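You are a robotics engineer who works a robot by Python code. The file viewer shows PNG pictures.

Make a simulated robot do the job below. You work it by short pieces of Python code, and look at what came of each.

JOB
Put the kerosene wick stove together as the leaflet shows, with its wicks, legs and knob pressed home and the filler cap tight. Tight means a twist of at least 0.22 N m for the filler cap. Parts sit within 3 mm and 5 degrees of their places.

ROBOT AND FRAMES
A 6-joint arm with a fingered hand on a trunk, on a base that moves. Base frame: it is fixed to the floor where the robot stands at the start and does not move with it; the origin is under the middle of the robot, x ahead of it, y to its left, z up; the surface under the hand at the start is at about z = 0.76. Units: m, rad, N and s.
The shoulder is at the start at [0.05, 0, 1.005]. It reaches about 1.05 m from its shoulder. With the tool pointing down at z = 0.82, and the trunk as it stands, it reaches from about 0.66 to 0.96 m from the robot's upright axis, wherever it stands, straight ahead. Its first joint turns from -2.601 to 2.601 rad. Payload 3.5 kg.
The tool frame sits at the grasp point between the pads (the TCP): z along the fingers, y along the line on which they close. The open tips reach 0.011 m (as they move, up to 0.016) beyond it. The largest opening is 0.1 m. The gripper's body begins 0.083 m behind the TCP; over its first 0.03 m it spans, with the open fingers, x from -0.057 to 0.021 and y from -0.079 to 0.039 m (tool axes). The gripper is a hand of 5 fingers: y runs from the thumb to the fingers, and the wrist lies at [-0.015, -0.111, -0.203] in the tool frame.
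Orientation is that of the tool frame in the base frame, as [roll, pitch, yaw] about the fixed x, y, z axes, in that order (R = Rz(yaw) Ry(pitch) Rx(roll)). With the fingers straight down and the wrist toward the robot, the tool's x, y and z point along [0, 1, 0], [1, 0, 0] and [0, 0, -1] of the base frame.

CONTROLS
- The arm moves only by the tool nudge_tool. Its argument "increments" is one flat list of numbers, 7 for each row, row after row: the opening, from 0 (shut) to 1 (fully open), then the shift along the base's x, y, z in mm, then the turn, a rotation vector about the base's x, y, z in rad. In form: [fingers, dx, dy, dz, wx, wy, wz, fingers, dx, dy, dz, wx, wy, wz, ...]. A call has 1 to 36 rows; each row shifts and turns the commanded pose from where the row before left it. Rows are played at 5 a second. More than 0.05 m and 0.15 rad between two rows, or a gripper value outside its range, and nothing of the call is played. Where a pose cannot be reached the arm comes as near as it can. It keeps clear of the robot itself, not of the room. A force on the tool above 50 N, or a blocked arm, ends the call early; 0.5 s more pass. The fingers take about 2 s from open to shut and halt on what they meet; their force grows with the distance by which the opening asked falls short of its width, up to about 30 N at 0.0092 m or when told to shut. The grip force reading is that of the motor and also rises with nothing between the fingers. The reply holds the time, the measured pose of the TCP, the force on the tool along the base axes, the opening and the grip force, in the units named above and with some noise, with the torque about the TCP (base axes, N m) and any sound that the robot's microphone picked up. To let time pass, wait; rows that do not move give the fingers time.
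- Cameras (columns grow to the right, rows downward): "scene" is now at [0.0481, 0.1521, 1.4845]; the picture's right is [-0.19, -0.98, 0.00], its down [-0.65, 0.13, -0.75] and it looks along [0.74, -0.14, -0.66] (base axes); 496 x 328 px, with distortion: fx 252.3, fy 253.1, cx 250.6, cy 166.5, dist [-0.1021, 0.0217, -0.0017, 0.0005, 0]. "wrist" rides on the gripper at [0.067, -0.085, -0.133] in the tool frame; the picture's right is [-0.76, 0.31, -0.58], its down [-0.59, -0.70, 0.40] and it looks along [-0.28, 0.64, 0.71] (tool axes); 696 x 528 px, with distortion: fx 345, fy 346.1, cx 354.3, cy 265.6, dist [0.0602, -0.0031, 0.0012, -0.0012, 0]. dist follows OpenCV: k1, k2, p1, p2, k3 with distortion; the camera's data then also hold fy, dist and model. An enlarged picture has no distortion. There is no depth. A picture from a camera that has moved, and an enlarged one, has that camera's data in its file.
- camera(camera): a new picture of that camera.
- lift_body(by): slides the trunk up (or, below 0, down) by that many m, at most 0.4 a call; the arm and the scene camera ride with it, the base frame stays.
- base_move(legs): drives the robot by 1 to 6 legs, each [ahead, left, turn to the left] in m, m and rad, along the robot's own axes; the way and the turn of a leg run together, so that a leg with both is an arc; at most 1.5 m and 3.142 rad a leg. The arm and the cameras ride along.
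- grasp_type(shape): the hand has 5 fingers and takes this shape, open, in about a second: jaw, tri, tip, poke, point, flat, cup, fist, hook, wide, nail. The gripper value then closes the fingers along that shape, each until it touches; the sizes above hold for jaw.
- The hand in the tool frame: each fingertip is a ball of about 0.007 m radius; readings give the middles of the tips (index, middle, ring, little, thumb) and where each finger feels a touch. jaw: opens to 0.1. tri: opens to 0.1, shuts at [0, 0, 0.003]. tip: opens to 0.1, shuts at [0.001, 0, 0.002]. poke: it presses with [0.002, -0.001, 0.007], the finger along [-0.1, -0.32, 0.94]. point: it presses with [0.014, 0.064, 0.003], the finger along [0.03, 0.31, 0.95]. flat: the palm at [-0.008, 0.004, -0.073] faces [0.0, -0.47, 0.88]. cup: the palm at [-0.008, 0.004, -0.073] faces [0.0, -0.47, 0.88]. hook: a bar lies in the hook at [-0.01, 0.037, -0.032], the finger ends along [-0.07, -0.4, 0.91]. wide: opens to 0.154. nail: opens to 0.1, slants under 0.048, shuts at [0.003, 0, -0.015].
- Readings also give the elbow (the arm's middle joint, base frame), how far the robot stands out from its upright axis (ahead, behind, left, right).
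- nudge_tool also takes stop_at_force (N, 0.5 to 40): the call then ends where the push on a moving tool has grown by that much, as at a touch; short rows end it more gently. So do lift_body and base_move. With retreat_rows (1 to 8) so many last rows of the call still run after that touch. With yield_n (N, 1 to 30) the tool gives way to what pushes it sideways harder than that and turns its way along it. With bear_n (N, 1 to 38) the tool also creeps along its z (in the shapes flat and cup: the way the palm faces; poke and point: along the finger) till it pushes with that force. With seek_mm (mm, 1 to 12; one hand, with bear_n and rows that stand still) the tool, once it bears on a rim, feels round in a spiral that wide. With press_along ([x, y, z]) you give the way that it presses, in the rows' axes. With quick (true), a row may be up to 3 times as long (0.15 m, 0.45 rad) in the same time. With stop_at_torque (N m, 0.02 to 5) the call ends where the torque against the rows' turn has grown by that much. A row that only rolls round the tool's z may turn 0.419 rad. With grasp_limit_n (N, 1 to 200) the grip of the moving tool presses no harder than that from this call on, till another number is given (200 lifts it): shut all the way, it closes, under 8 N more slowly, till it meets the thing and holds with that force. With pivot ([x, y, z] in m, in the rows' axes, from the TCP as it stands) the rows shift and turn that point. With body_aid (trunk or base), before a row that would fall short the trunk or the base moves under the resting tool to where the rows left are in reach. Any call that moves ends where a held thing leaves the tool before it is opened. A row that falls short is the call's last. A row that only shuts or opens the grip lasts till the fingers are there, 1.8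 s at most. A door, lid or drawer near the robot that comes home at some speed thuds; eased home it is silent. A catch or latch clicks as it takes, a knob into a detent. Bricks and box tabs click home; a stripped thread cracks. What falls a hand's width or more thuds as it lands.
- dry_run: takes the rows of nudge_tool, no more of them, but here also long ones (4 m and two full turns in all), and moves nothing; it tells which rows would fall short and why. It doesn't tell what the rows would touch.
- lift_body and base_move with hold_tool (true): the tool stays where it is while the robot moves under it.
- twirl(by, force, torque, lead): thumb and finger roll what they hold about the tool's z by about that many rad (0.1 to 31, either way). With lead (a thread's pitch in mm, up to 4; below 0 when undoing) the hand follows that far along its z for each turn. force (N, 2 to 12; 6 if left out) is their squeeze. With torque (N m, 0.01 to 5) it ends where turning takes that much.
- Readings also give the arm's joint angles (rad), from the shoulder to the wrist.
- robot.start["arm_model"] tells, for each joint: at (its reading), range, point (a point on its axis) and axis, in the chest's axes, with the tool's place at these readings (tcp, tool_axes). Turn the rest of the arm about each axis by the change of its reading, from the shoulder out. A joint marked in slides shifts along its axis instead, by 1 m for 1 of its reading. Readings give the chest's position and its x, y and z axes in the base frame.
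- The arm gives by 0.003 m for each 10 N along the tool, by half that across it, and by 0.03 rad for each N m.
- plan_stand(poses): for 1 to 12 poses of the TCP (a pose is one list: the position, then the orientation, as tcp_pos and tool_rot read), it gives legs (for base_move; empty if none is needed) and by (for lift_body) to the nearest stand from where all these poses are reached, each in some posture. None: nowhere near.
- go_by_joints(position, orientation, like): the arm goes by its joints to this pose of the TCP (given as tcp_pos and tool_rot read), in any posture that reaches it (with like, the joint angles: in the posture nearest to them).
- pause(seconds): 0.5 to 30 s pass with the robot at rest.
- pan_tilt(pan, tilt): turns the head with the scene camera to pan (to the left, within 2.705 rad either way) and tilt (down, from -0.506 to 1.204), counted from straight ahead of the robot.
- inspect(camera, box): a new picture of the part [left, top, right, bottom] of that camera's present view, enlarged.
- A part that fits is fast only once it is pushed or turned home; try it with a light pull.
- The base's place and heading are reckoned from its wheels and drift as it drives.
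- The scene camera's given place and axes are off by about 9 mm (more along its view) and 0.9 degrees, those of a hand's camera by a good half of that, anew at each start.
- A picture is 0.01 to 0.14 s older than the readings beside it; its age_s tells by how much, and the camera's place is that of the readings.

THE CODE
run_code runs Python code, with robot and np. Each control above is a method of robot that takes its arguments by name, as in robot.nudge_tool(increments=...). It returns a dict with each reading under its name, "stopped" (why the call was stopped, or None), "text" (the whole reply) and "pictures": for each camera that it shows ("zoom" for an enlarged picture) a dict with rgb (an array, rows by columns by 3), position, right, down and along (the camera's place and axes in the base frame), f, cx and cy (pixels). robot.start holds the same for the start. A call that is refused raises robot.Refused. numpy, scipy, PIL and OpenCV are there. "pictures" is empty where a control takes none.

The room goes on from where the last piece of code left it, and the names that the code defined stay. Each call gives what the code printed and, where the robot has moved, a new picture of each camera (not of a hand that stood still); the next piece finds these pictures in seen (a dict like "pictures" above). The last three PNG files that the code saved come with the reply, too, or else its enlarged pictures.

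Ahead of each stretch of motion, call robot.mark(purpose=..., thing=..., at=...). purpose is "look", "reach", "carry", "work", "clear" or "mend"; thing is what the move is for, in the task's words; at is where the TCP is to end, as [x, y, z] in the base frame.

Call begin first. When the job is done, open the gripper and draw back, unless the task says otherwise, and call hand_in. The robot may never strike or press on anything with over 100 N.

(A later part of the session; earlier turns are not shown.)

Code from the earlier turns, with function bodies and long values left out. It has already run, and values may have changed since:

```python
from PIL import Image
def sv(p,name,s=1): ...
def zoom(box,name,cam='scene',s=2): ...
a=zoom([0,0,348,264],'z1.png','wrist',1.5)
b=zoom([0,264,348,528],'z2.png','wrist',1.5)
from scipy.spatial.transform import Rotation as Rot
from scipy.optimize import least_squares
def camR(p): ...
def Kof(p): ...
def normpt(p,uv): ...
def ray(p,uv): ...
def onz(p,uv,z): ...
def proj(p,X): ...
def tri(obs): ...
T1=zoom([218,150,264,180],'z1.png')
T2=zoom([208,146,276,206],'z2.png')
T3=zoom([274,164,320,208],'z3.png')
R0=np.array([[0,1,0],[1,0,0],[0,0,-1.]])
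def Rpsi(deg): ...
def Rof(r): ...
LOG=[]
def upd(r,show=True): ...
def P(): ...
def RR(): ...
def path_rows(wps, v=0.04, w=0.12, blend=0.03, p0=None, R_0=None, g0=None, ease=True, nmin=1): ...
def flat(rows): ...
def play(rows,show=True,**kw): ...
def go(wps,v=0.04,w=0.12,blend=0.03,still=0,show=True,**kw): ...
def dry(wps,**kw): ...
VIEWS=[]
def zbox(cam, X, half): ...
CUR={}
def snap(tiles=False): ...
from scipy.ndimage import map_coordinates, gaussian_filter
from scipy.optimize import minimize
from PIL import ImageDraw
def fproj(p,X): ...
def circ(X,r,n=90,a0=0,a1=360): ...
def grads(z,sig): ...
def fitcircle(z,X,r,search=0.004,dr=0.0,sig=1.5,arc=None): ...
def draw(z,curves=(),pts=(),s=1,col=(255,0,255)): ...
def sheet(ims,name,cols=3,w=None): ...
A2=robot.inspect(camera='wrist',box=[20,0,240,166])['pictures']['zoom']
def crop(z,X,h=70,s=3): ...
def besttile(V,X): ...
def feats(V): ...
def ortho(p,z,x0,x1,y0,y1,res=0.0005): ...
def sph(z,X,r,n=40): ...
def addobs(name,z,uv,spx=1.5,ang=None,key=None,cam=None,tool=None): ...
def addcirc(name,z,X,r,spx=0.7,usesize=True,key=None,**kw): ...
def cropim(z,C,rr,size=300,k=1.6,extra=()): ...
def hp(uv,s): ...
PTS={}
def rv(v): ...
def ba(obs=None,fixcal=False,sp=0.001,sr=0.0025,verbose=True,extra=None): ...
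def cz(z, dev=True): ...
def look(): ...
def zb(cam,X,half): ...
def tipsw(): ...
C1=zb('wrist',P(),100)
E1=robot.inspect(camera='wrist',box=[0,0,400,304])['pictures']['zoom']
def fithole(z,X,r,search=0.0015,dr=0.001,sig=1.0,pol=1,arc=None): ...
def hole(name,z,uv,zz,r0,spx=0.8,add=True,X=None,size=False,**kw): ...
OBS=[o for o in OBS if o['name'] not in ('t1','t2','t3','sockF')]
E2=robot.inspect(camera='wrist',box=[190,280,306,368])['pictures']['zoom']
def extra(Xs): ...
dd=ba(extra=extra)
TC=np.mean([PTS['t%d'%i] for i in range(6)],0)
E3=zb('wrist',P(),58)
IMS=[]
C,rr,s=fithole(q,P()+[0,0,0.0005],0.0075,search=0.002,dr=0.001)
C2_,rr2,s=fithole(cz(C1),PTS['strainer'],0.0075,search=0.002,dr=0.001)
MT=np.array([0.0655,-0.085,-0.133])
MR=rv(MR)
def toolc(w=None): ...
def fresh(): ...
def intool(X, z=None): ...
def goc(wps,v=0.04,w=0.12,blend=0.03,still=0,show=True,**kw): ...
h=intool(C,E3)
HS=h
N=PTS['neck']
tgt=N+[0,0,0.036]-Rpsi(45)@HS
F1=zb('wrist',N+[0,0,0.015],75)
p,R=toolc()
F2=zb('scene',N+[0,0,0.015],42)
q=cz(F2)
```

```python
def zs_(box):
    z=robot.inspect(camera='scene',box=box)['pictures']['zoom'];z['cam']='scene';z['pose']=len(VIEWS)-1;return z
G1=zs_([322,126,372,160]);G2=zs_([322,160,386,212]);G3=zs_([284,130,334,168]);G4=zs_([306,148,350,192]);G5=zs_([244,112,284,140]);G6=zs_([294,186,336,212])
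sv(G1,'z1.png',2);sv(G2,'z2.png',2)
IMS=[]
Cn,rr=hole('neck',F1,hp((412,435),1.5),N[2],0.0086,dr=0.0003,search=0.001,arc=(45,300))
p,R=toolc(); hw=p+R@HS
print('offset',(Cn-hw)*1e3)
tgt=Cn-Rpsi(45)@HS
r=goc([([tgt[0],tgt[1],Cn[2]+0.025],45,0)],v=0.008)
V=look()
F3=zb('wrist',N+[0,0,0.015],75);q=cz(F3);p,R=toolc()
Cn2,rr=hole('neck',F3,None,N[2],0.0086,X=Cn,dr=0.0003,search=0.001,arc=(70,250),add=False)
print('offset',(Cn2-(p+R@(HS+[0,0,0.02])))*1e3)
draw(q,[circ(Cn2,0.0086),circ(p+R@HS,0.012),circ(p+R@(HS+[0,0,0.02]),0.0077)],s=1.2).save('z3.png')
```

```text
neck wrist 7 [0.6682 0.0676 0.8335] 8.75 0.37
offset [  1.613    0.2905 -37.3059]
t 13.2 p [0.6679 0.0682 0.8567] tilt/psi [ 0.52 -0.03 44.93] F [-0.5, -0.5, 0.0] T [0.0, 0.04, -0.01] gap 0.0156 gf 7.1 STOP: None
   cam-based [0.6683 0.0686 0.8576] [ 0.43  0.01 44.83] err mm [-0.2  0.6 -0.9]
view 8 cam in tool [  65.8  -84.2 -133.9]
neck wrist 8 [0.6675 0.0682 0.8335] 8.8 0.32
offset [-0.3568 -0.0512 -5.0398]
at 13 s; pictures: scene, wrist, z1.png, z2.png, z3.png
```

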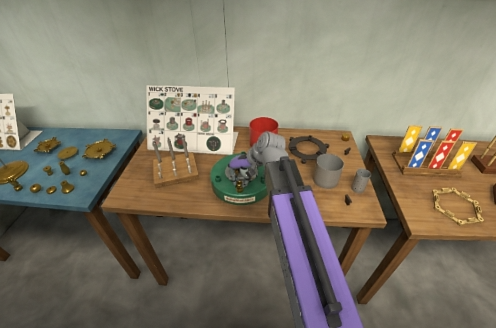

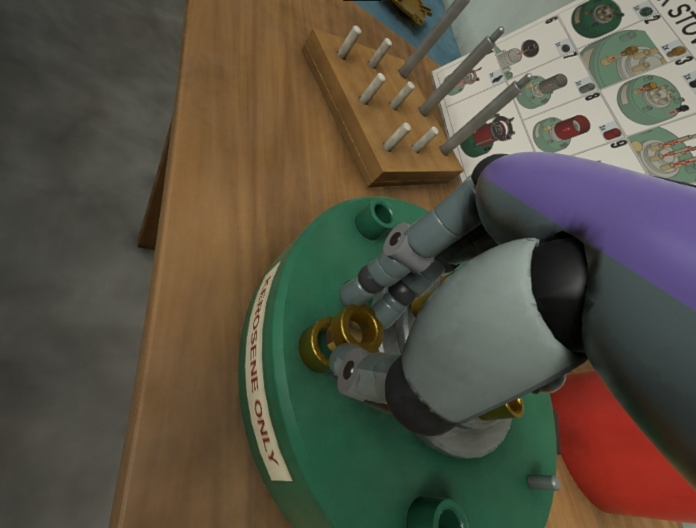

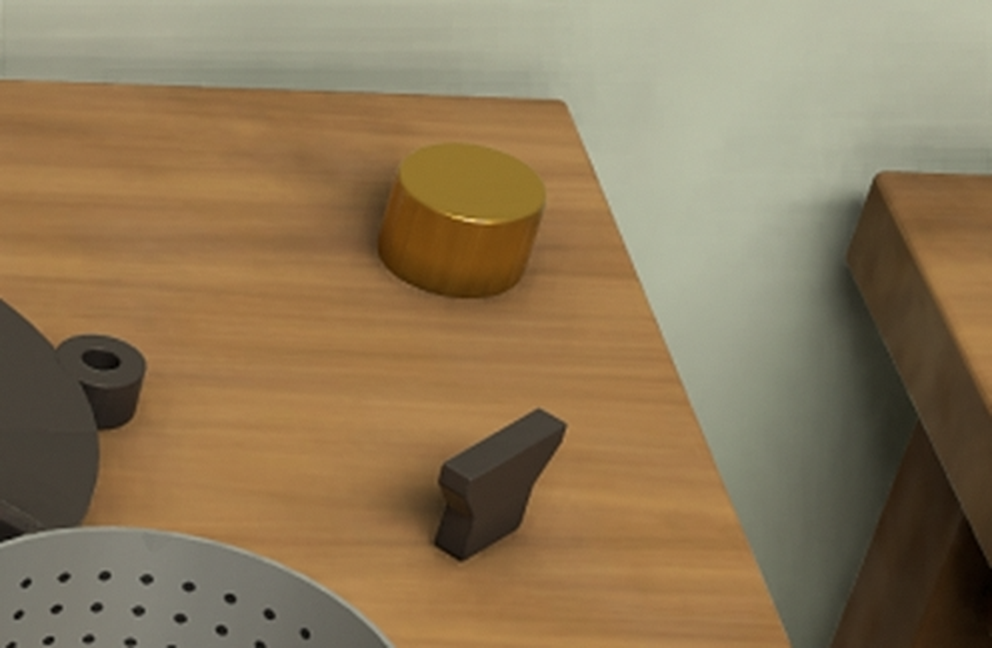

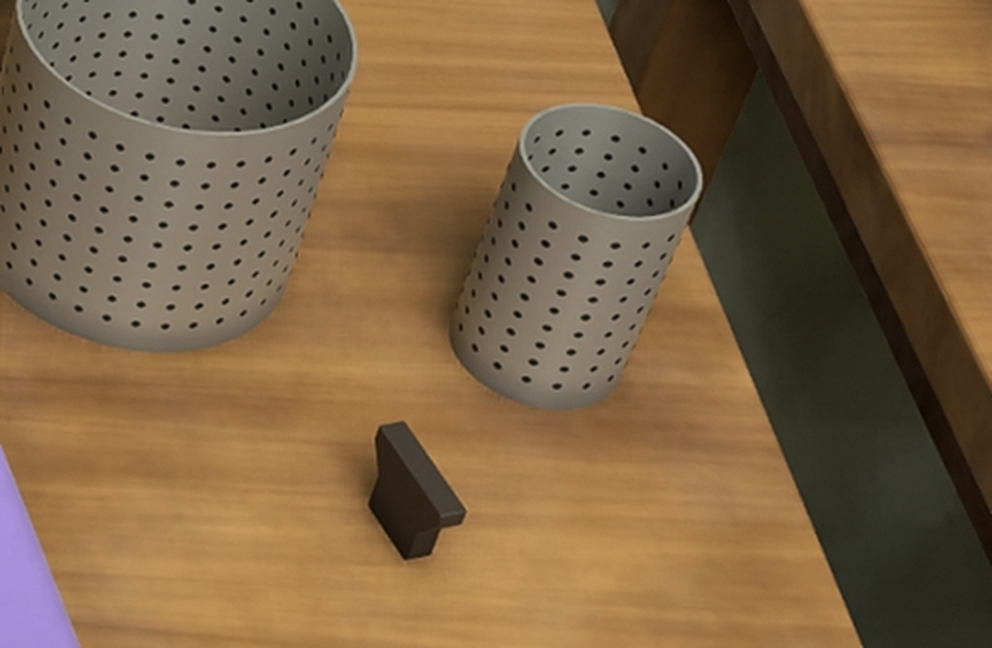

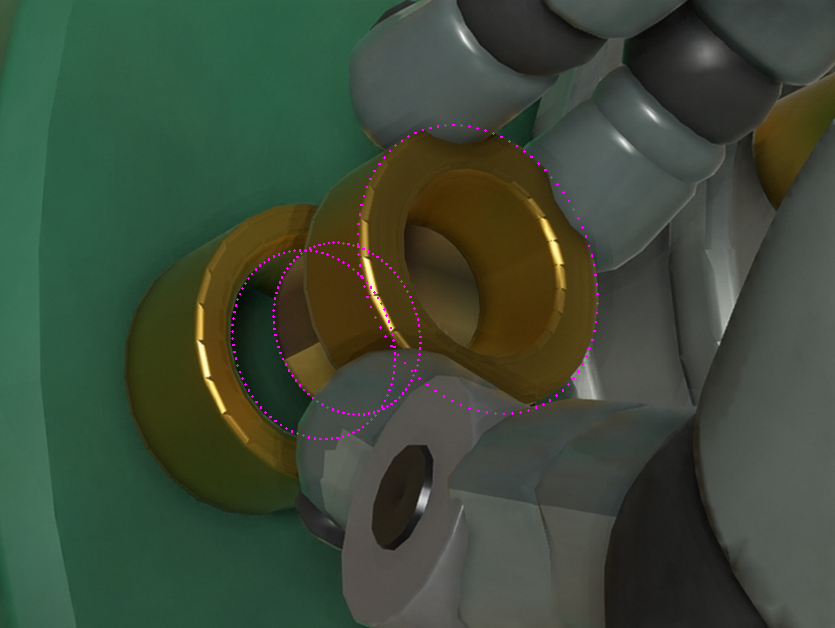

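```python
rows=[[0,-0.3,0,-3,0,0,0]]+[[0,0,0,-3,0,0,0]]*3+[[0,0,0,-1.5,0,0,0]]*5
r=play(rows,stop_at_force=4); print(fresh()[0], r['fingertips'], r.get('touch'))
V=look();F4=zb('wrist',N+[0,0,0.005],75);sv(F4,'z1.png')
```

```text
t 14.4 p [0.6685 0.0678 0.8541] tilt/psi [ 0.52 -0.03 44.93] F [-0.2, 1.1, -0.8] T [0.0, 0.0, -0.01] gap 0.0146 gf 9.2 STOP: stopped in row 3: the force on the tool changed by as much as was asked; the commanded pose now lies on the row's line, as far along as the tool got
[0.6694 0.0676 0.8538] [[0.008, 0.0144, 0.0038], [-0.0089, 0.014, 0.0027], [-0.0228, -0.0191, -0.0546], [-0.0325, -0.0172, -0.0628], [0.0005, -0.0171, 0.0028]] [[0.0063, 0.0093, 0.0035], [-0.0064, 0.009, 0.0021], None, None, [0.0005, -0.0127, 0.0031]]
view 9 cam in tool [  65.4  -84.2 -132.6]
at 14 s; pictures: scene, wrist, z1.png
```

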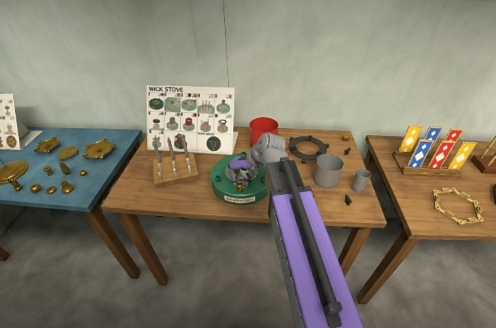

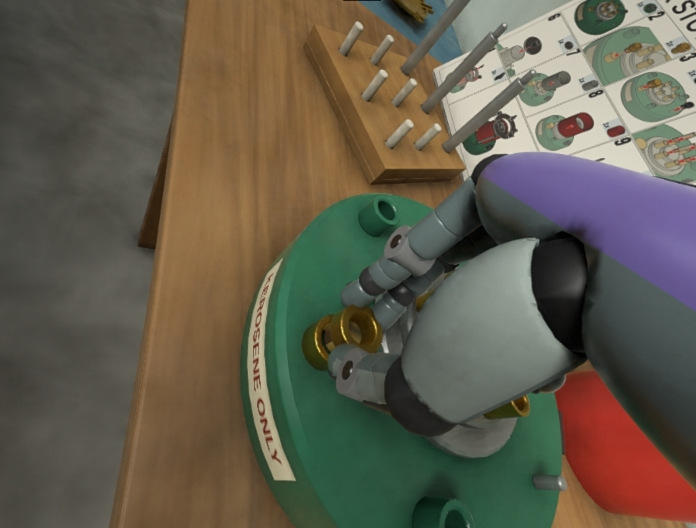

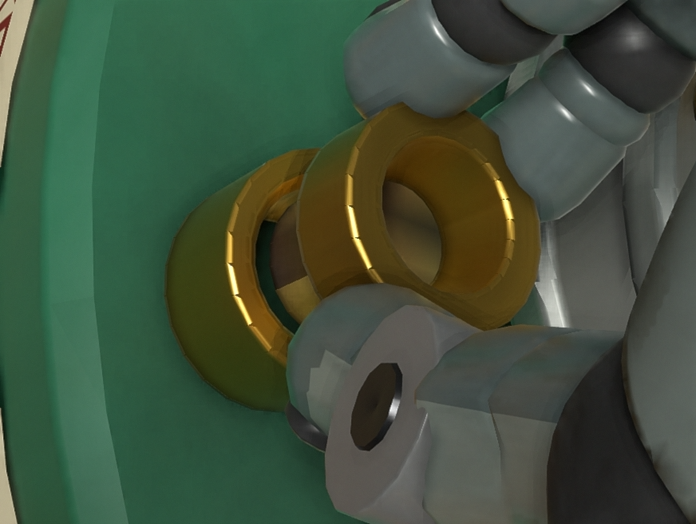

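```python
IMS=[];p,R=toolc();q=cz(F4)
Cn2,rr=hole('neck',F4,None,N[2],0.0087,X=Cn,dr=0.0002,search=0.0015,arc=(100,240),add=False)
Co,ro,s=fitcircle(q,N+[0,0,0.0013],0.0122,search=0.002,dr=0.0005,arc=(60,250));print(Co,ro)
Ch,rh,s=fithole(q,p+R@HS,0.0077,search=0.0015,dr=0.0002);print(intool(Ch,F4),rh)
print('offset',(Cn2-(p+R@(HS+[0,0,0.02])))*1e3,(Co-(p+R@(HS+[0,0,0.02])))*1e3)
draw(q,[circ(Cn2,0.0087),circ(Co,ro),circ(p+R@HS,0.012),circ(p+R@(HS+[0,0,0.02]),0.0077)],s=1.5).save('z1.png')
F2=zb('scene',N+[0,0,0.015],30);q=cz(F2);sv(F2,'z2.png',2)
```

```text
neck wrist 9 [0.6683 0.0674 0.8335] 8.5 0.326
[0.6682 0.0675 0.8348] 0.012600734432539918
[ 0.0002 -0.0008 -0.001 ] 0.007500000000000001
offset [-0.7109  0.1761 -1.268 ] [-0.7611  0.3012  0.032 ]
at 14 s; pictures: z1.png, z2.png
```

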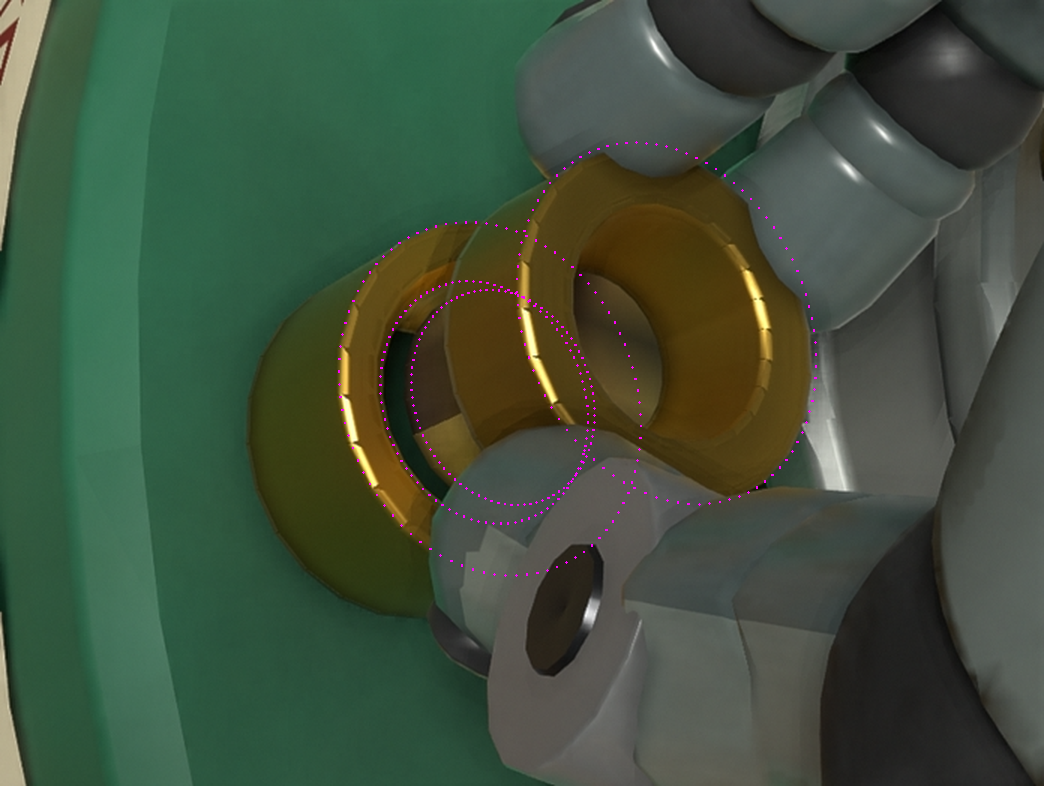

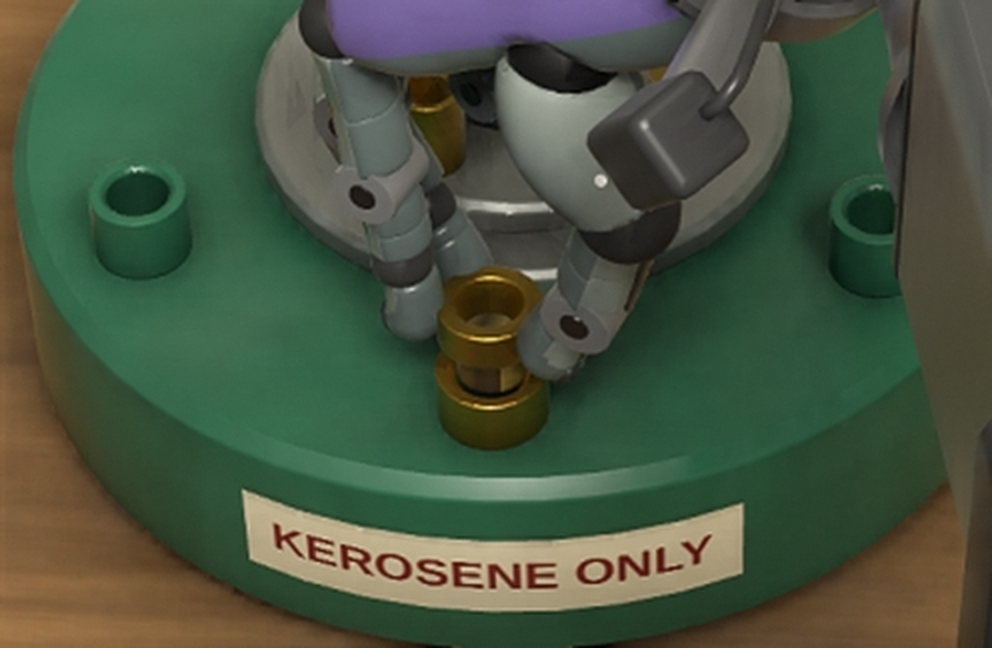

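```python
r=play([[0,-1.0,0.3,0.3,0,0,0],[0,0,0,0,0,0,0]]);print(fresh()[0])
p=fresh()[0]
if abs(p[0]-0.6686)<0.0005:
    rows=[[0,0,0,-2,0,0,0]]*4+[[0,0,0,-1.5,0,0,0]]*5
    r=play(rows,stop_at_force=4); print(fresh()[0], r['fingertips'], r.get('touch'))
V=look();F4=zb('wrist',N+[0,0,0.005],75);sv(F4,'z1.png')
```

```text
t 14.9 p [0.6682 0.0695 0.8538] tilt/psi [ 0.52 -0.03 44.93] F [0.2, 0.2, 1.1] T [-0.01, -0.02, -0.03] gap 0.0143 gf 6.9 STOP: None
[0.6683 0.0684 0.8537]
t 17.2 p [0.6685 0.0682 0.8437] tilt/psi [ 0.52 -0.03 44.93] F [-0.2, -0.7, 0.3] T [-0.01, 0.01, 0.01] gap 0.0145 gf 10.4 STOP: stopped in row 9: the force on the tool changed by as much as was asked; the commanded pose now lies on the row's line, as far along as the tool got
[0.6676 0.0682 0.8424] [[0.0088, 0.0137, 0.004], [-0.0106, 0.0129, 0.0039], [-0.0228, -0.0191, -0.0546], [-0.0325, -0.0172, -0.0628], [0.0005, -0.0171, 0.0028]] [[0.0066, 0.0092, 0.0039], [-0.0068, 0.009, 0.0032], None, None, [-0.0001, -0.0122, 0.0027]]
view 10 cam in tool [  66.8  -85.5 -131.5]
at 17 s; pictures: scene, wrist, z1.png
```

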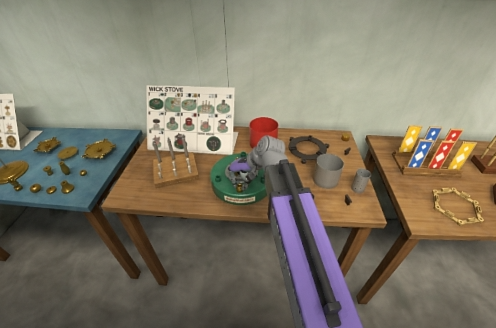

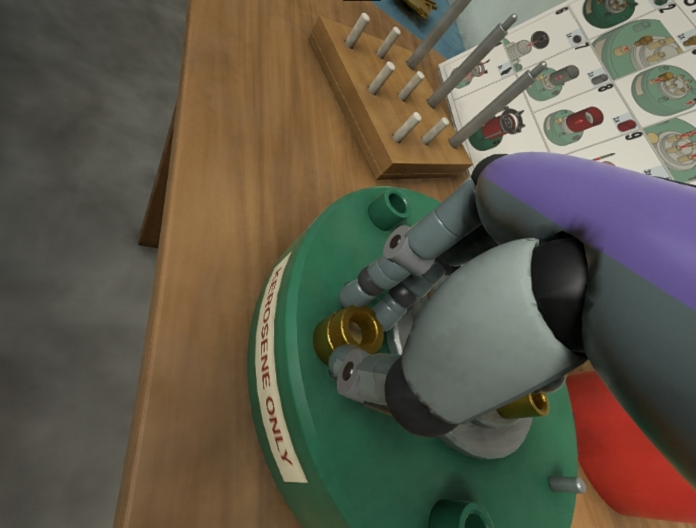

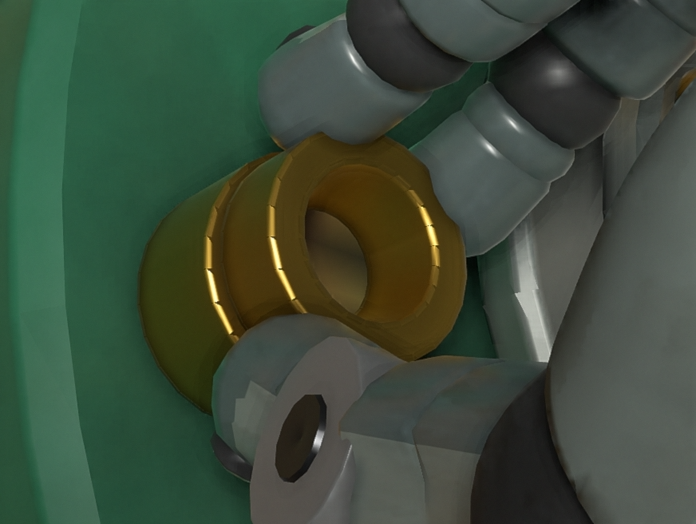

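```python
ZT=0.762
def cylfit(z,uvtop,r0,h0,name,arcb=(110,250),top_search=0.003,dr=None):
    # top circle from the picture, height from the foot's near edge on the table
    q=cz(z);C,rr,s=fitcircle(q,onz(q,uvtop,ZT+h0),r0,search=top_search,dr=dr if dr is not None else r0*0.1,sig=1.0)
    return q,C,rr
def cyl_overlay(q,C,r,h,rb=None,size=330,k=2.2): return cropim(q,C,r,size,k,[circ(C-[0,0,h],rb or r,36)])
ims=[]
b['cam']='wrist';b['pose']=0
q,C,rr=cylfit(T3,hp((692,474),2),0.015,0.026,'knob');q2,C2_,rr2=cylfit(b,hp((236,662),1.5),0.015,0.026,'knob')
print(C,rr,C2_,rr2,tri([(q,fproj(q,C)[0]),(q2,fproj(q2,C2_)[0])]))
ims+=[cyl_overlay(q,C,rr,0.026,0.011),cyl_overlay(q2,C2_,rr2,0.026,0.011)];KN=C
q,C,rr=cylfit(G1,hp((472,181),2),0.017,0.026,'cap');print('cap',C,rr);ims.append(cyl_overlay(q,C,rr,0.026));CAP=C
q,C,rr=cylfit(G2,hp((611,160),2),0.027,0.09,'inner');print('inner',C,rr);ims.append(cyl_overlay(q,C,rr,0.09,k=4));INN=C
q,C,rr=cylfit(G4,fproj(G4,onz(CUR['scene'],(329,162),0.85))[0],0.053,0.09,'outer',top_search=0.008);print('outer',C,rr);ims.append(cyl_overlay(q,C,rr,0.09,k=2.4));OUT=C
q,C,rr=cylfit(T3,hp((379,523),2),0.0325,0.008,'disc');print('disc',C,rr);ims.append(cyl_overlay(q,C,rr,0.008,0.022,k=1.5));DISC=C
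sheet(ims,'z1.png',3)
```

```text
[ 0.6163 -0.1928  0.788 ] 0.014556665986663306 [ 0.6164 -0.1936  0.788 ] 0.014834367739529907 (array([ 0.6166, -0.1933,  0.7875]), [0.0004, 0.0004])
cap [ 0.9614 -0.5179  0.788 ] 0.018555990581707617
inner [ 0.6332 -0.4062  0.852 ] 0.02585020671600203
outer [ 0.7199 -0.3043  0.852 ] 0.052768372256161045
disc [ 0.6313 -0.1156  0.77  ] 0.032740142040696384
at 17 s; pictures: z1.png
```

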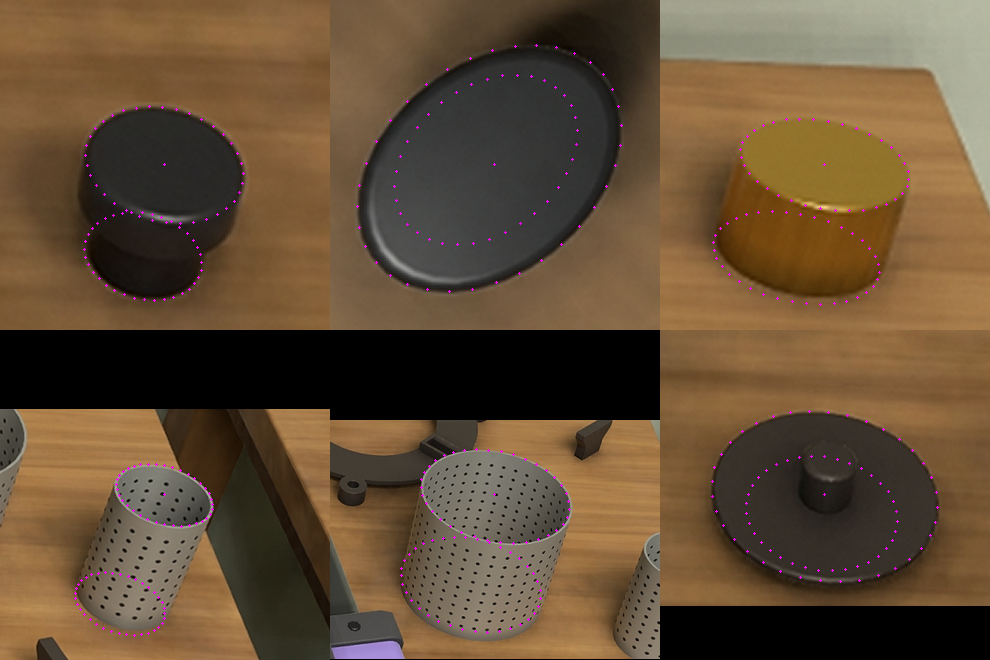

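```python
KN=np.array([0.6166,-0.1933,0.7875])
robot.mark(purpose='clear',thing='filler strainer',at=[0.667,0.066,0.875])
r=play([[0.36,0,0,0,0,0,0]])
robot.mark(purpose='reach',thing='knob',at=[0.6166,-0.1933,0.7855])
r=goc([([0.6675,0.0678,0.878],45,0.4),([0.655,0.02,0.895],42,0.5),([0.62,-0.17,0.865],32,0.5),([KN[0],KN[1],0.822],30,0.5)])
V=look()
K1=zb('wrist',KN,70);q=cz(K1)
C,rr,s=fitcircle(q,KN,0.0148,search=0.002,dr=0.0007,sig=1.0);print(C,rr,s)
draw(q,[circ(C,rr),circ(C-[0,0,0.011],0.015),circ(C-[0,0,0.0255],0.011)],s=1.3).save('z1.png')
z=zb('scene',N,20);sv(z,'z2.png',1.3)
```

```text
t 18.9 p [0.6689 0.0698 0.8417] tilt/psi [ 0.52 -0.03 44.93] F [0.3, 0.3, -0.6] T [0.0, -0.02, -0.01] gap 0.0345 gf 0.1 STOP: None
t 21.4 p [ 0.6154 -0.1949  0.8224] tilt/psi [ 0.06  0.15 30.15] F [-1.0, -0.3, 0.1] T [0.01, -0.01, -0.02] gap 0.0513 gf 0.0 STOP: None
   cam-based [ 0.6156 -0.1938  0.8224] [ 0.16  0.08 30.13] err mm [-1.  -0.5  0.4]
view 11 cam in tool [  66.2  -84.3 -133. ]
[ 0.615  -0.193   0.7875] 0.014644136153576586 0.8524441777189589
at 21 s; pictures: scene, wrist, z1.png, z2.png
```

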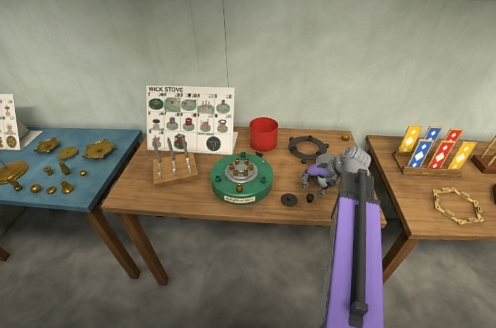

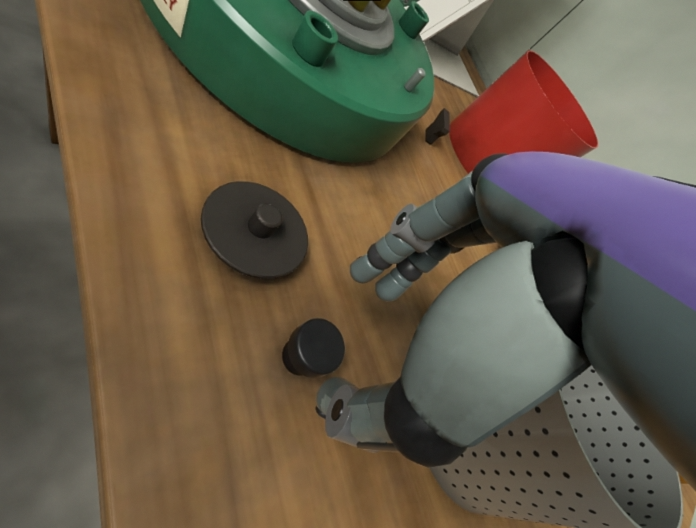

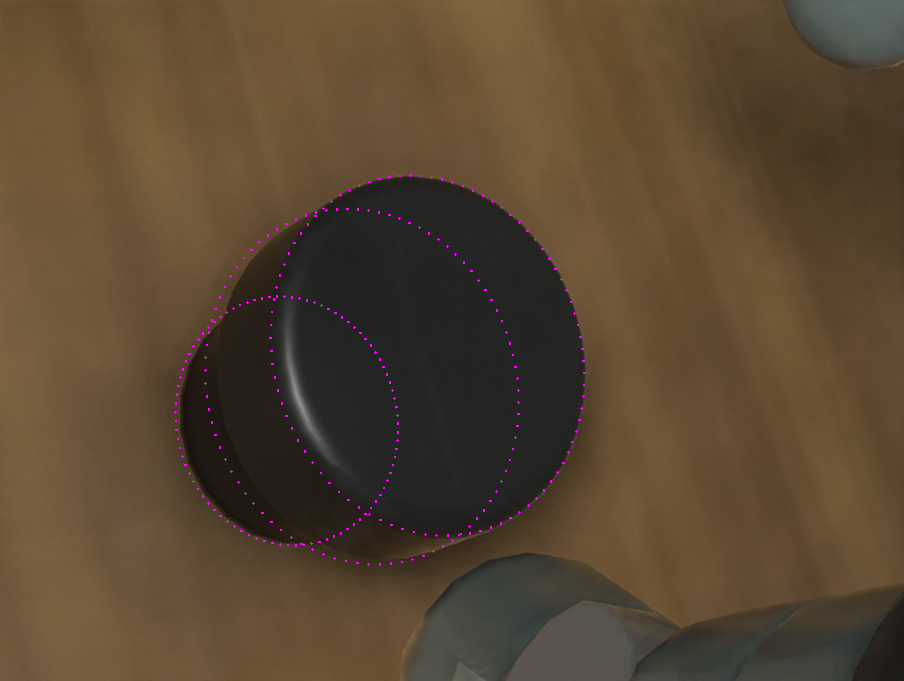

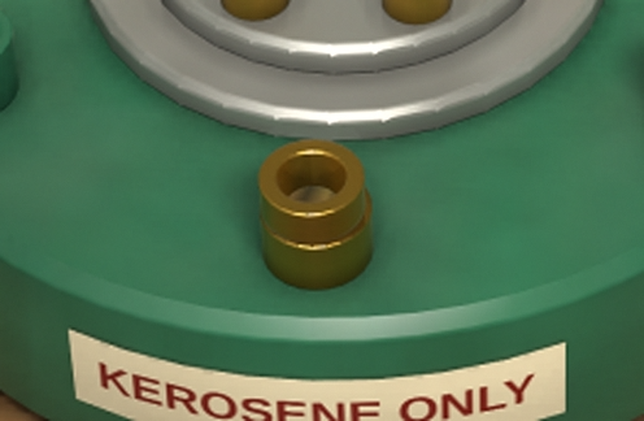

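```python
DZ1=zb('wrist',DISC,75)
KN=C.copy();rK=rr
r=goc([([0.6155,-0.1932,0.7862],30,0.5)],v=0.02)
r=play([[0,0,0,0,0,0,0]],grasp_limit_n=22);print(r['fingertips'],r.get('touch'))
V=look();p,R=toolc()
K2=zb('wrist',p,70);q=cz(K2)
C,rr,s=fitcircle(q,np.r_[p[:2],0.7875],rK,search=0.002,dr=0.0003,sig=1.0);print(C,rr,s,intool(C,K2))
draw(q,[circ(C,rr),circ(C-[0,0,0.0095],0.0148),circ(C-[0,0,0.025],0.0108)],s=1.3).save('z1.png')
sv(DZ1,'z2.png')
```

```text
t 22.8 p [ 0.6147 -0.1924  0.7872] tilt/psi [-0.63  0.09 30.21] F [1.4, 0.6, 0.1] T [-0.02, 0.02, 0.0] gap 0.0513 gf 0.0 STOP: None
   cam-based [ 0.6153 -0.1928  0.7881] [-0.64  0.02 30.18] err mm [-0.2  0.4  1.9]
t 24.5 p [ 0.6147 -0.1922  0.7873] tilt/psi [-0.63  0.09 30.21] F [0.0, -0.4, 0.5] T [0.01, 0.03, 0.0] gap 0.0219 gf 14.6 STOP: None
[[0.0092, 0.0136, 0.0037], [-0.0078, 0.0161, 0.0037], [-0.0234, -0.0175, -0.0413], [-0.0346, -0.0164, -0.0495], [0.0001, -0.0253, 0.003]] [[0.0067, 0.0085, 0.0039], None, None, None, [0.0007, -0.0171, 0.0039]]
view 12 cam in tool [  64.9  -84.8 -133.8]
[ 0.6122 -0.1948  0.7875] 0.014344136153576586 0.6866697155537643 [-0.0003 -0.0037  0.0007]
at 25 s; pictures: scene, wrist, z1.png, z2.png
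```

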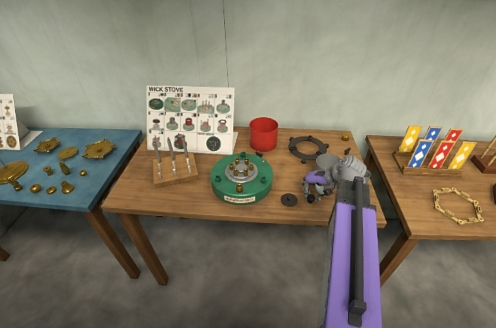

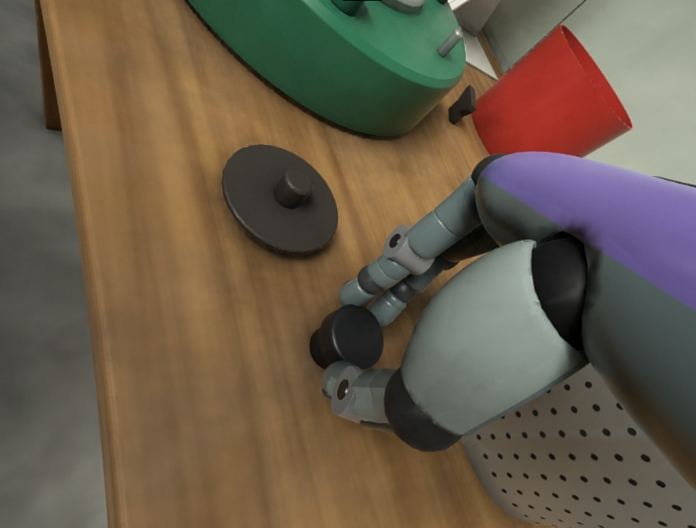

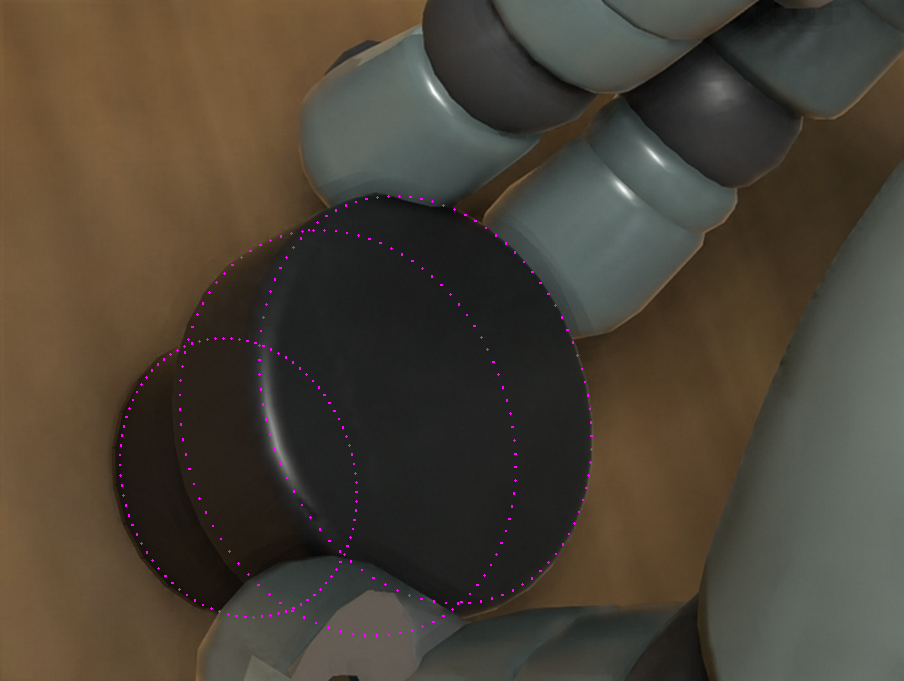

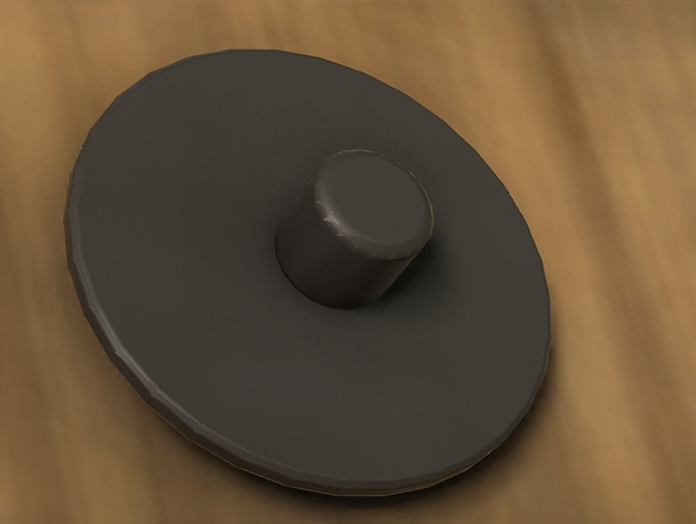

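```python
HK=intool(C,K2); SP=PTS['spin'].copy()
tgt=SP+[0,0,0.0255+0.016]-Rpsi(35)@HK
robot.mark(purpose='carry',thing='knob',at=[float(tgt[0]),float(tgt[1]),0.85])
r=goc([([0.6153,-0.1928,0.825],30,0),([0.66,-0.15,0.885],32,0),([0.775,-0.065,0.895],35,0),(tgt,35,0)],still=1)
print(r['fingertips'],r.get('touch'))
V=look();p,R=toolc()
K3=zb('wrist',SP+[0,0,0.018],85);q=cz(K3)
C,rr,s=fitcircle(q,p+R@HK,0.0146,search=0.002,dr=0.0005,sig=1.0);print(C,rr,s,intool(C,K3))
draw(q,[circ(C,rr),circ(C-[0,0,0.0095],0.0148),circ(C-[0,0,0.0255],0.011),circ(SP-[0,0,0.003],0.0035,30),circ(SP-[0,0,0.0175],0.0035,30)],[SP],s=1.5).save('z1.png')
K4=zb('scene',SP+[0,0,0.018],30);q=cz(K4)
draw(q,[circ(C,rr,30),circ(C-[0,0,0.0255],0.011,30),circ(SP-[0,0,0.0175],0.0035,12)],[SP],s=2).save('z2.png')
```

```text
t 25.8 p [ 0.6391 -0.1687  0.8583] tilt/psi [ 0.34 -0.03 31.12] F [-0.1, 0.4, 0.7] T [0.0, 0.01, -0.03] gap 0.0001 gf 0.7 STOP: stopped in row 5: the held thing left the tool; the commanded pose is now the measured one
   cam-based [ 0.6403 -0.1687  0.858 ] [ 0.32  0.08 31.19] err mm [-155.1 -118.9  -21.9]
[[0.0095, 0.0041, 0.0007], [-0.0096, 0.0058, 0.0042], [-0.0227, -0.0163, -0.0406], [-0.0333, -0.0154, -0.0487], [0.0, -0.0093, 0.0028]] None
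view 13 cam in tool [  64.9  -83.8 -132.9]
[ 0.6353 -0.1729  0.8573] 0.0141 0.0 [-0.001  -0.0064  0.0007]
at 26 s; pictures: scene, wrist, z1.png, z2.png
```

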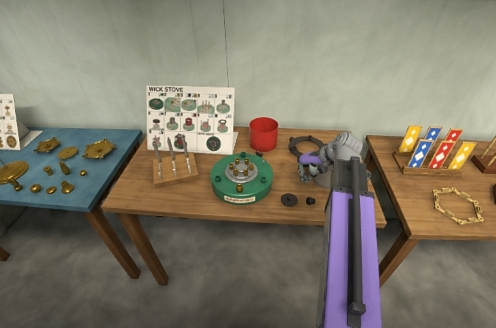

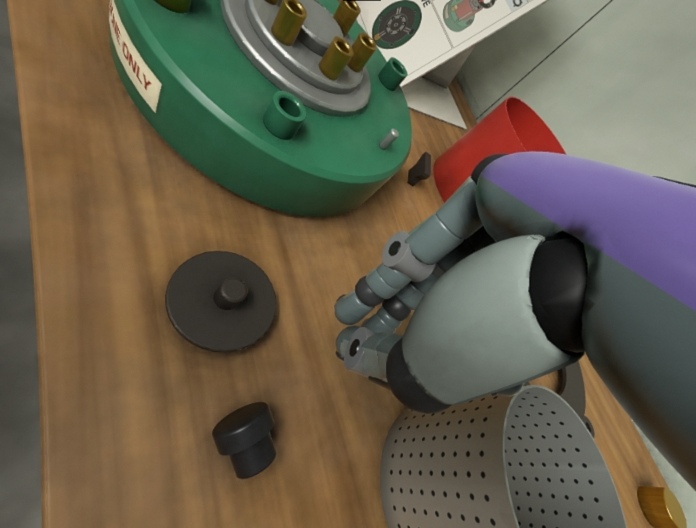

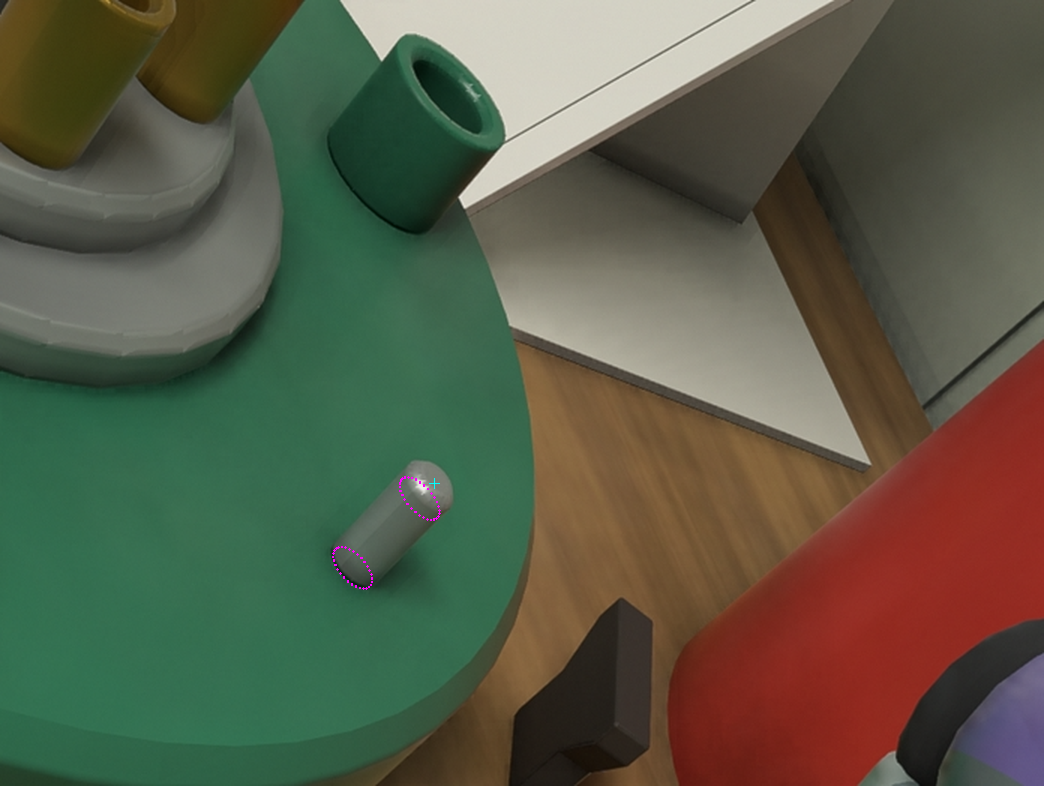

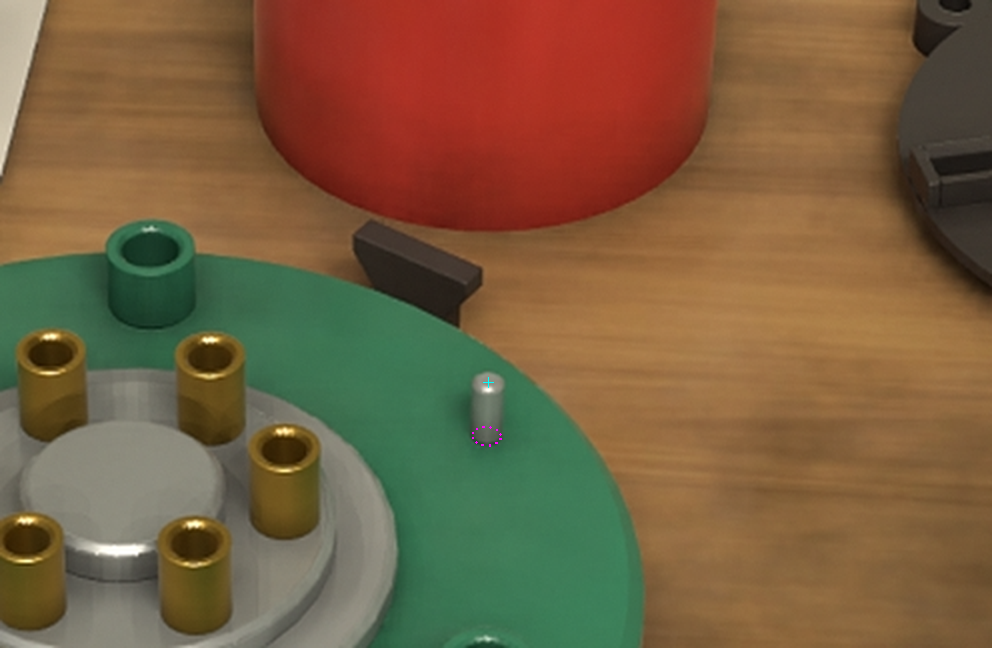

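```python
print(LOG[-1]['text'])
V=look()
K5=robot.inspect(camera='wrist',box=[180,385,320,491])['pictures']['zoom'];K5['cam']='wrist';K5['pose']=len(VIEWS)-1;sv(K5,'z1.png',1.3)
K6=zs_([296,188,326,210]);sv(K6,'z2.png',1.6)
```

```text
clock: 25.8
tcp_pos: [0.6391, -0.1687, 0.8583]
tool_rot: [3.141, -0.006, 2.114]
ft_force: [-0.1, 0.4, 0.7]
wrist_torque: [0.0, 0.01, -0.03]
finger_gap: 0.0001
grasp_force: 0.7
shape: tri
fingertips: [[0.0095, 0.0041, 0.0007], [-0.0096, 0.0058, 0.0042], [-0.0227, -0.0163, -0.0406], [-0.0333, -0.0154, -0.0487], [0.0, -0.0093, 0.0028]]
joint angles: [0.445, 1.672, 0.0, 0.08, 0.548, -1.323, -1.03]
elbow: [0.4642, -0.1968, 1.0525]
joints allow a turn about the tool's z of: [2.793, -0.175]
trunk travel left (down, up): [-0.5, 0.21]
robot x, y, heading: [-0.0001, -0.0015, -0.002]
stands out: [0.692, 0.31, 0.31, 0.31]
chest position: [0.0003, -0.0002, 1.0049]
chest axes: [[1.0, 0.0002, -0.0004], [-0.0002, 1.0, 0.0001], [0.0004, -0.0001, 1.0]]
head pan, tilt: [-0.194, 0.719]
stopped in row 5: the held thing left the tool; the commanded pose is now the measured one
view 14 cam in tool [  64.9  -83.8 -132.9]
at 26 s; pictures: z1.png, z2.png
```

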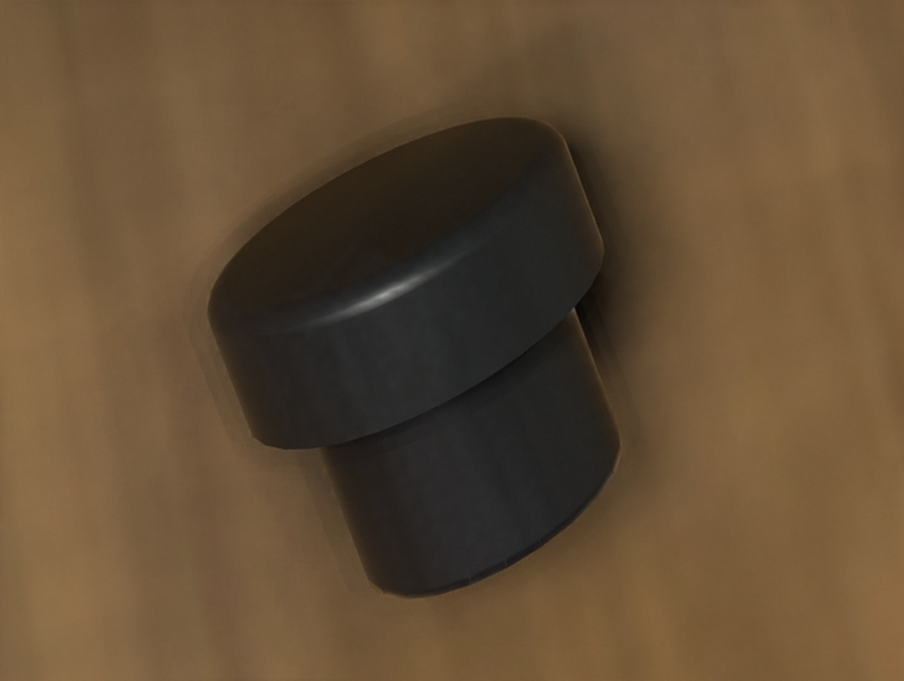

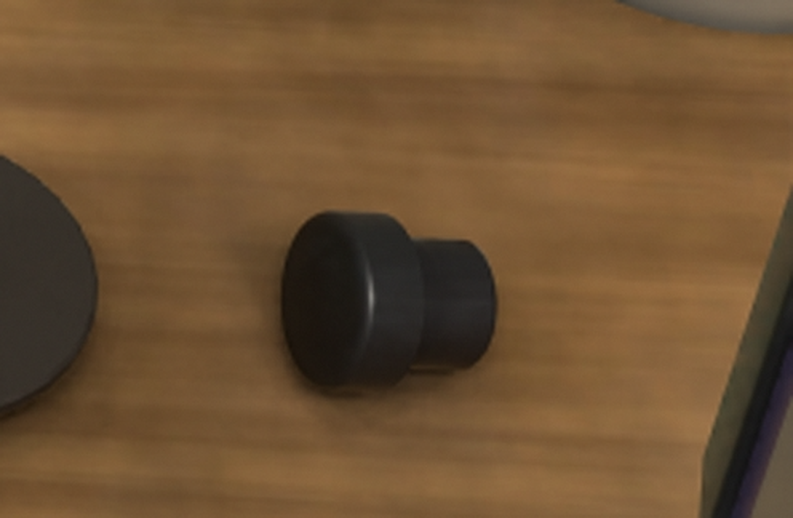

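```python
from scipy.spatial import ConvexHull
def basis(ax):
    ax=ax/np.linalg.norm(ax);a_=np.cross(ax,[0,0,1.]) if abs(ax[2])<0.9 else np.cross(ax,[1.,0,0]);a_/=np.linalg.norm(a_);return a_,np.cross(ax,a_)
def ring3(C,ax,r,n=48):
    a_,b_=basis(ax);t=np.linspace(0,2*np.pi,n,endpoint=False);return C+r*(np.outer(np.cos(t),a_)+np.outer(np.sin(t),b_))
def hulls(q,O,ax,parts):
    out=[]
    for prof in parts:
        uv=fproj(q,np.vstack([ring3(O+ax*s_,ax,r_) for s_,r_ in prof]));out.append((ConvexHull(uv),uv))
    return out
def sdist(H,pts): return np.min([np.max(pts@h.equations[:,:2].T+h.equations[:,2],axis=1) for h,_ in H],axis=0)
def outline(H,step=5):
    o=[]
    for h,uv in H:
        v=uv[h.vertices];v=np.r_[v,v[:1]];L=np.r_[0,np.cumsum(np.linalg.norm(np.diff(v,axis=0),axis=1))];s_=np.arange(0,L[-1],step)
        o.append(np.c_[np.interp(s_,L,v[:,0]),np.interp(s_,L,v[:,1])])
    o=np.vstack(o);return o[sdist(H,o)>-0.3]
def drawuv(z,uvs,s=1,cols=((255,0,255),(0,255,255),(255,255,0))):
    im=Image.fromarray(z['rgb'])
    if s!=1: im=im.resize((int(im.width*s),int(im.height*s)),Image.LANCZOS)
    d=ImageDraw.Draw(im)
    for k,uv in enumerate(uvs):
        for u,v in (np.array(uv).reshape(-1,2)+0.5)*s-0.5: d.ellipse([u-0.9,v-0.9,u+0.9,v+0.9],fill=cols[k%3])
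    return im
def edgepts(z,H,band=6,step=6,sig=1.0,minq=1.5):
    # strongest colour edge near the model's outline
    o=outline(H,step);e=0.5
    n=np.c_[sdist(H,o+[e,0])-sdist(H,o-[e,0]),sdist(H,o+[0,e])-sdist(H,o-[0,e])];n/=np.linalg.norm(n,axis=1)[:,None]+1e-9
    im=gaussian_filter(np.sqrt(z['rgb'].astype(float)+4),(sig,sig,0));ds=np.arange(-band,band+0.01,0.25)
    Pp=o[:,None]+n[:,None]*ds[None,:,None];Hh,Ww=im.shape[:2]
    ok=(Pp[...,0].min(1)>1)&(Pp[...,0].max(1)<Ww-2)&(Pp[...,1].min(1)>1)&(Pp[...,1].max(1)<Hh-2)
    pr=np.stack([map_coordinates(im[...,c],[Pp[...,1],Pp[...,0]],order=1) for c in range(3)],-1)
    g=np.linalg.norm(pr[:,4:]-pr[:,:-4],axis=2)*np.exp(-0.5*(ds[2:-2]/(band*1.2))**2);k=g.argmax(1);ok&=(g.max(1)>0.1*minq)&(k>0)&(k<g.shape[1]-1)
    return Pp[np.arange(len(o)),k+2][ok]
def silfit(zs_l,model,x0,prior,bands=(14,7,4,3),masks=None,verbose=True):
    # model(x)-> (O,ax,parts) or list of such per picture; prior: sigma for each x
    x=np.array(x0,float);x0=x.copy();prior=np.array(prior,float);qs=[cz(z) for z in zs_l]
    def mod(x,i):
        m=model(x);return m[i] if isinstance(m,list) else m
    for b_ in bands:
        E=[]
        for i,q in enumerate(qs):
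            e=edgepts(q,hulls(q,*mod(x,i)),band=b_)
            if masks and masks[i] is not None and len(e): e=e[masks[i](e)]
            E.append(e)
        f=lambda x:np.concatenate([sdist(hulls(q,*mod(x,i)),E[i]) for i,q in enumerate(qs) if len(E[i])]+[(x-x0)/prior*2])
        m=least_squares(f,x,loss='cauchy',f_scale=max(0.7,b_/5),x_scale=prior,diff_step=None);x=m.x
    ims=[drawuv(q,[outline(hulls(q,*mod(x,i)),8),E[i]]) for i,q in enumerate(qs)]
    if verbose: print('n',[len(e) for e in E],'med res',np.median(np.abs(m.fun)).round(2))
    return x,ims
def knobparts(rh=0.015,lh=0.011,rs=0.011,lt=0.026,c=0.002): return [[(0,rh-c),(c*0.3,rh-c*0.3),(c,rh),(lh-0.0005,rh),(lh,rh-0.0005)],[(lh,rs),(lt-0.0005,rs),(lt,rs-0.0005)]]
def axd(az,el): return np.array([np.cos(el)*np.cos(az),np.cos(el)*np.sin(az),np.sin(el)])
DOWN=np.array([0,0,-1.])
print(onz(cz(K5),hp((385,215),1.3),0.777),onz(cz(K5),hp((495,520),1.3),0.777),onz(cz(K6),hp((330,300),1.6),0.777))
O0=onz(cz(K5),hp((385,225),1.3),0.777);d=onz(cz(K5),hp((495,510),1.3),0.777)-O0
def model(x):
    parts=knobparts(*x[7:12]);O=x[:3];ax=axd(x[3],x[4])
    return [(O,ax,parts),(O,ax,parts),(np.array([x[5],x[6],ZT+x[10]]),DOWN,parts)]
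x,ims=silfit([K5,K6,K1],model,[*O0,np.arctan2(d[1],d[0]),0,0.615,-0.193,0.015,0.011,0.011,0.026,0.002],[0.004,0.004,0.002,0.2,0.2,0.002,0.002,0.001,0.001,0.001,0.001,0.0007],bands=(25,14,7,4,3))
print(x[:3],np.degrees(x[3:5]),x[5:]);sheet(ims,'z1.png',3,w=520);KL=x.copy()
```

```text
[ 0.6036 -0.1798  0.777 ] [ 0.6004 -0.2051  0.777 ] [ 0.605  -0.1808  0.777 ]
n [184, 37, 159] med res 0.28
[ 0.6029 -0.1791  0.7801] [-91.3163 -14.7888] [ 0.6149 -0.1931  0.0148  0.0111  0.0108  0.0268  0.0016]
at 26 s; pictures: z1.png
```

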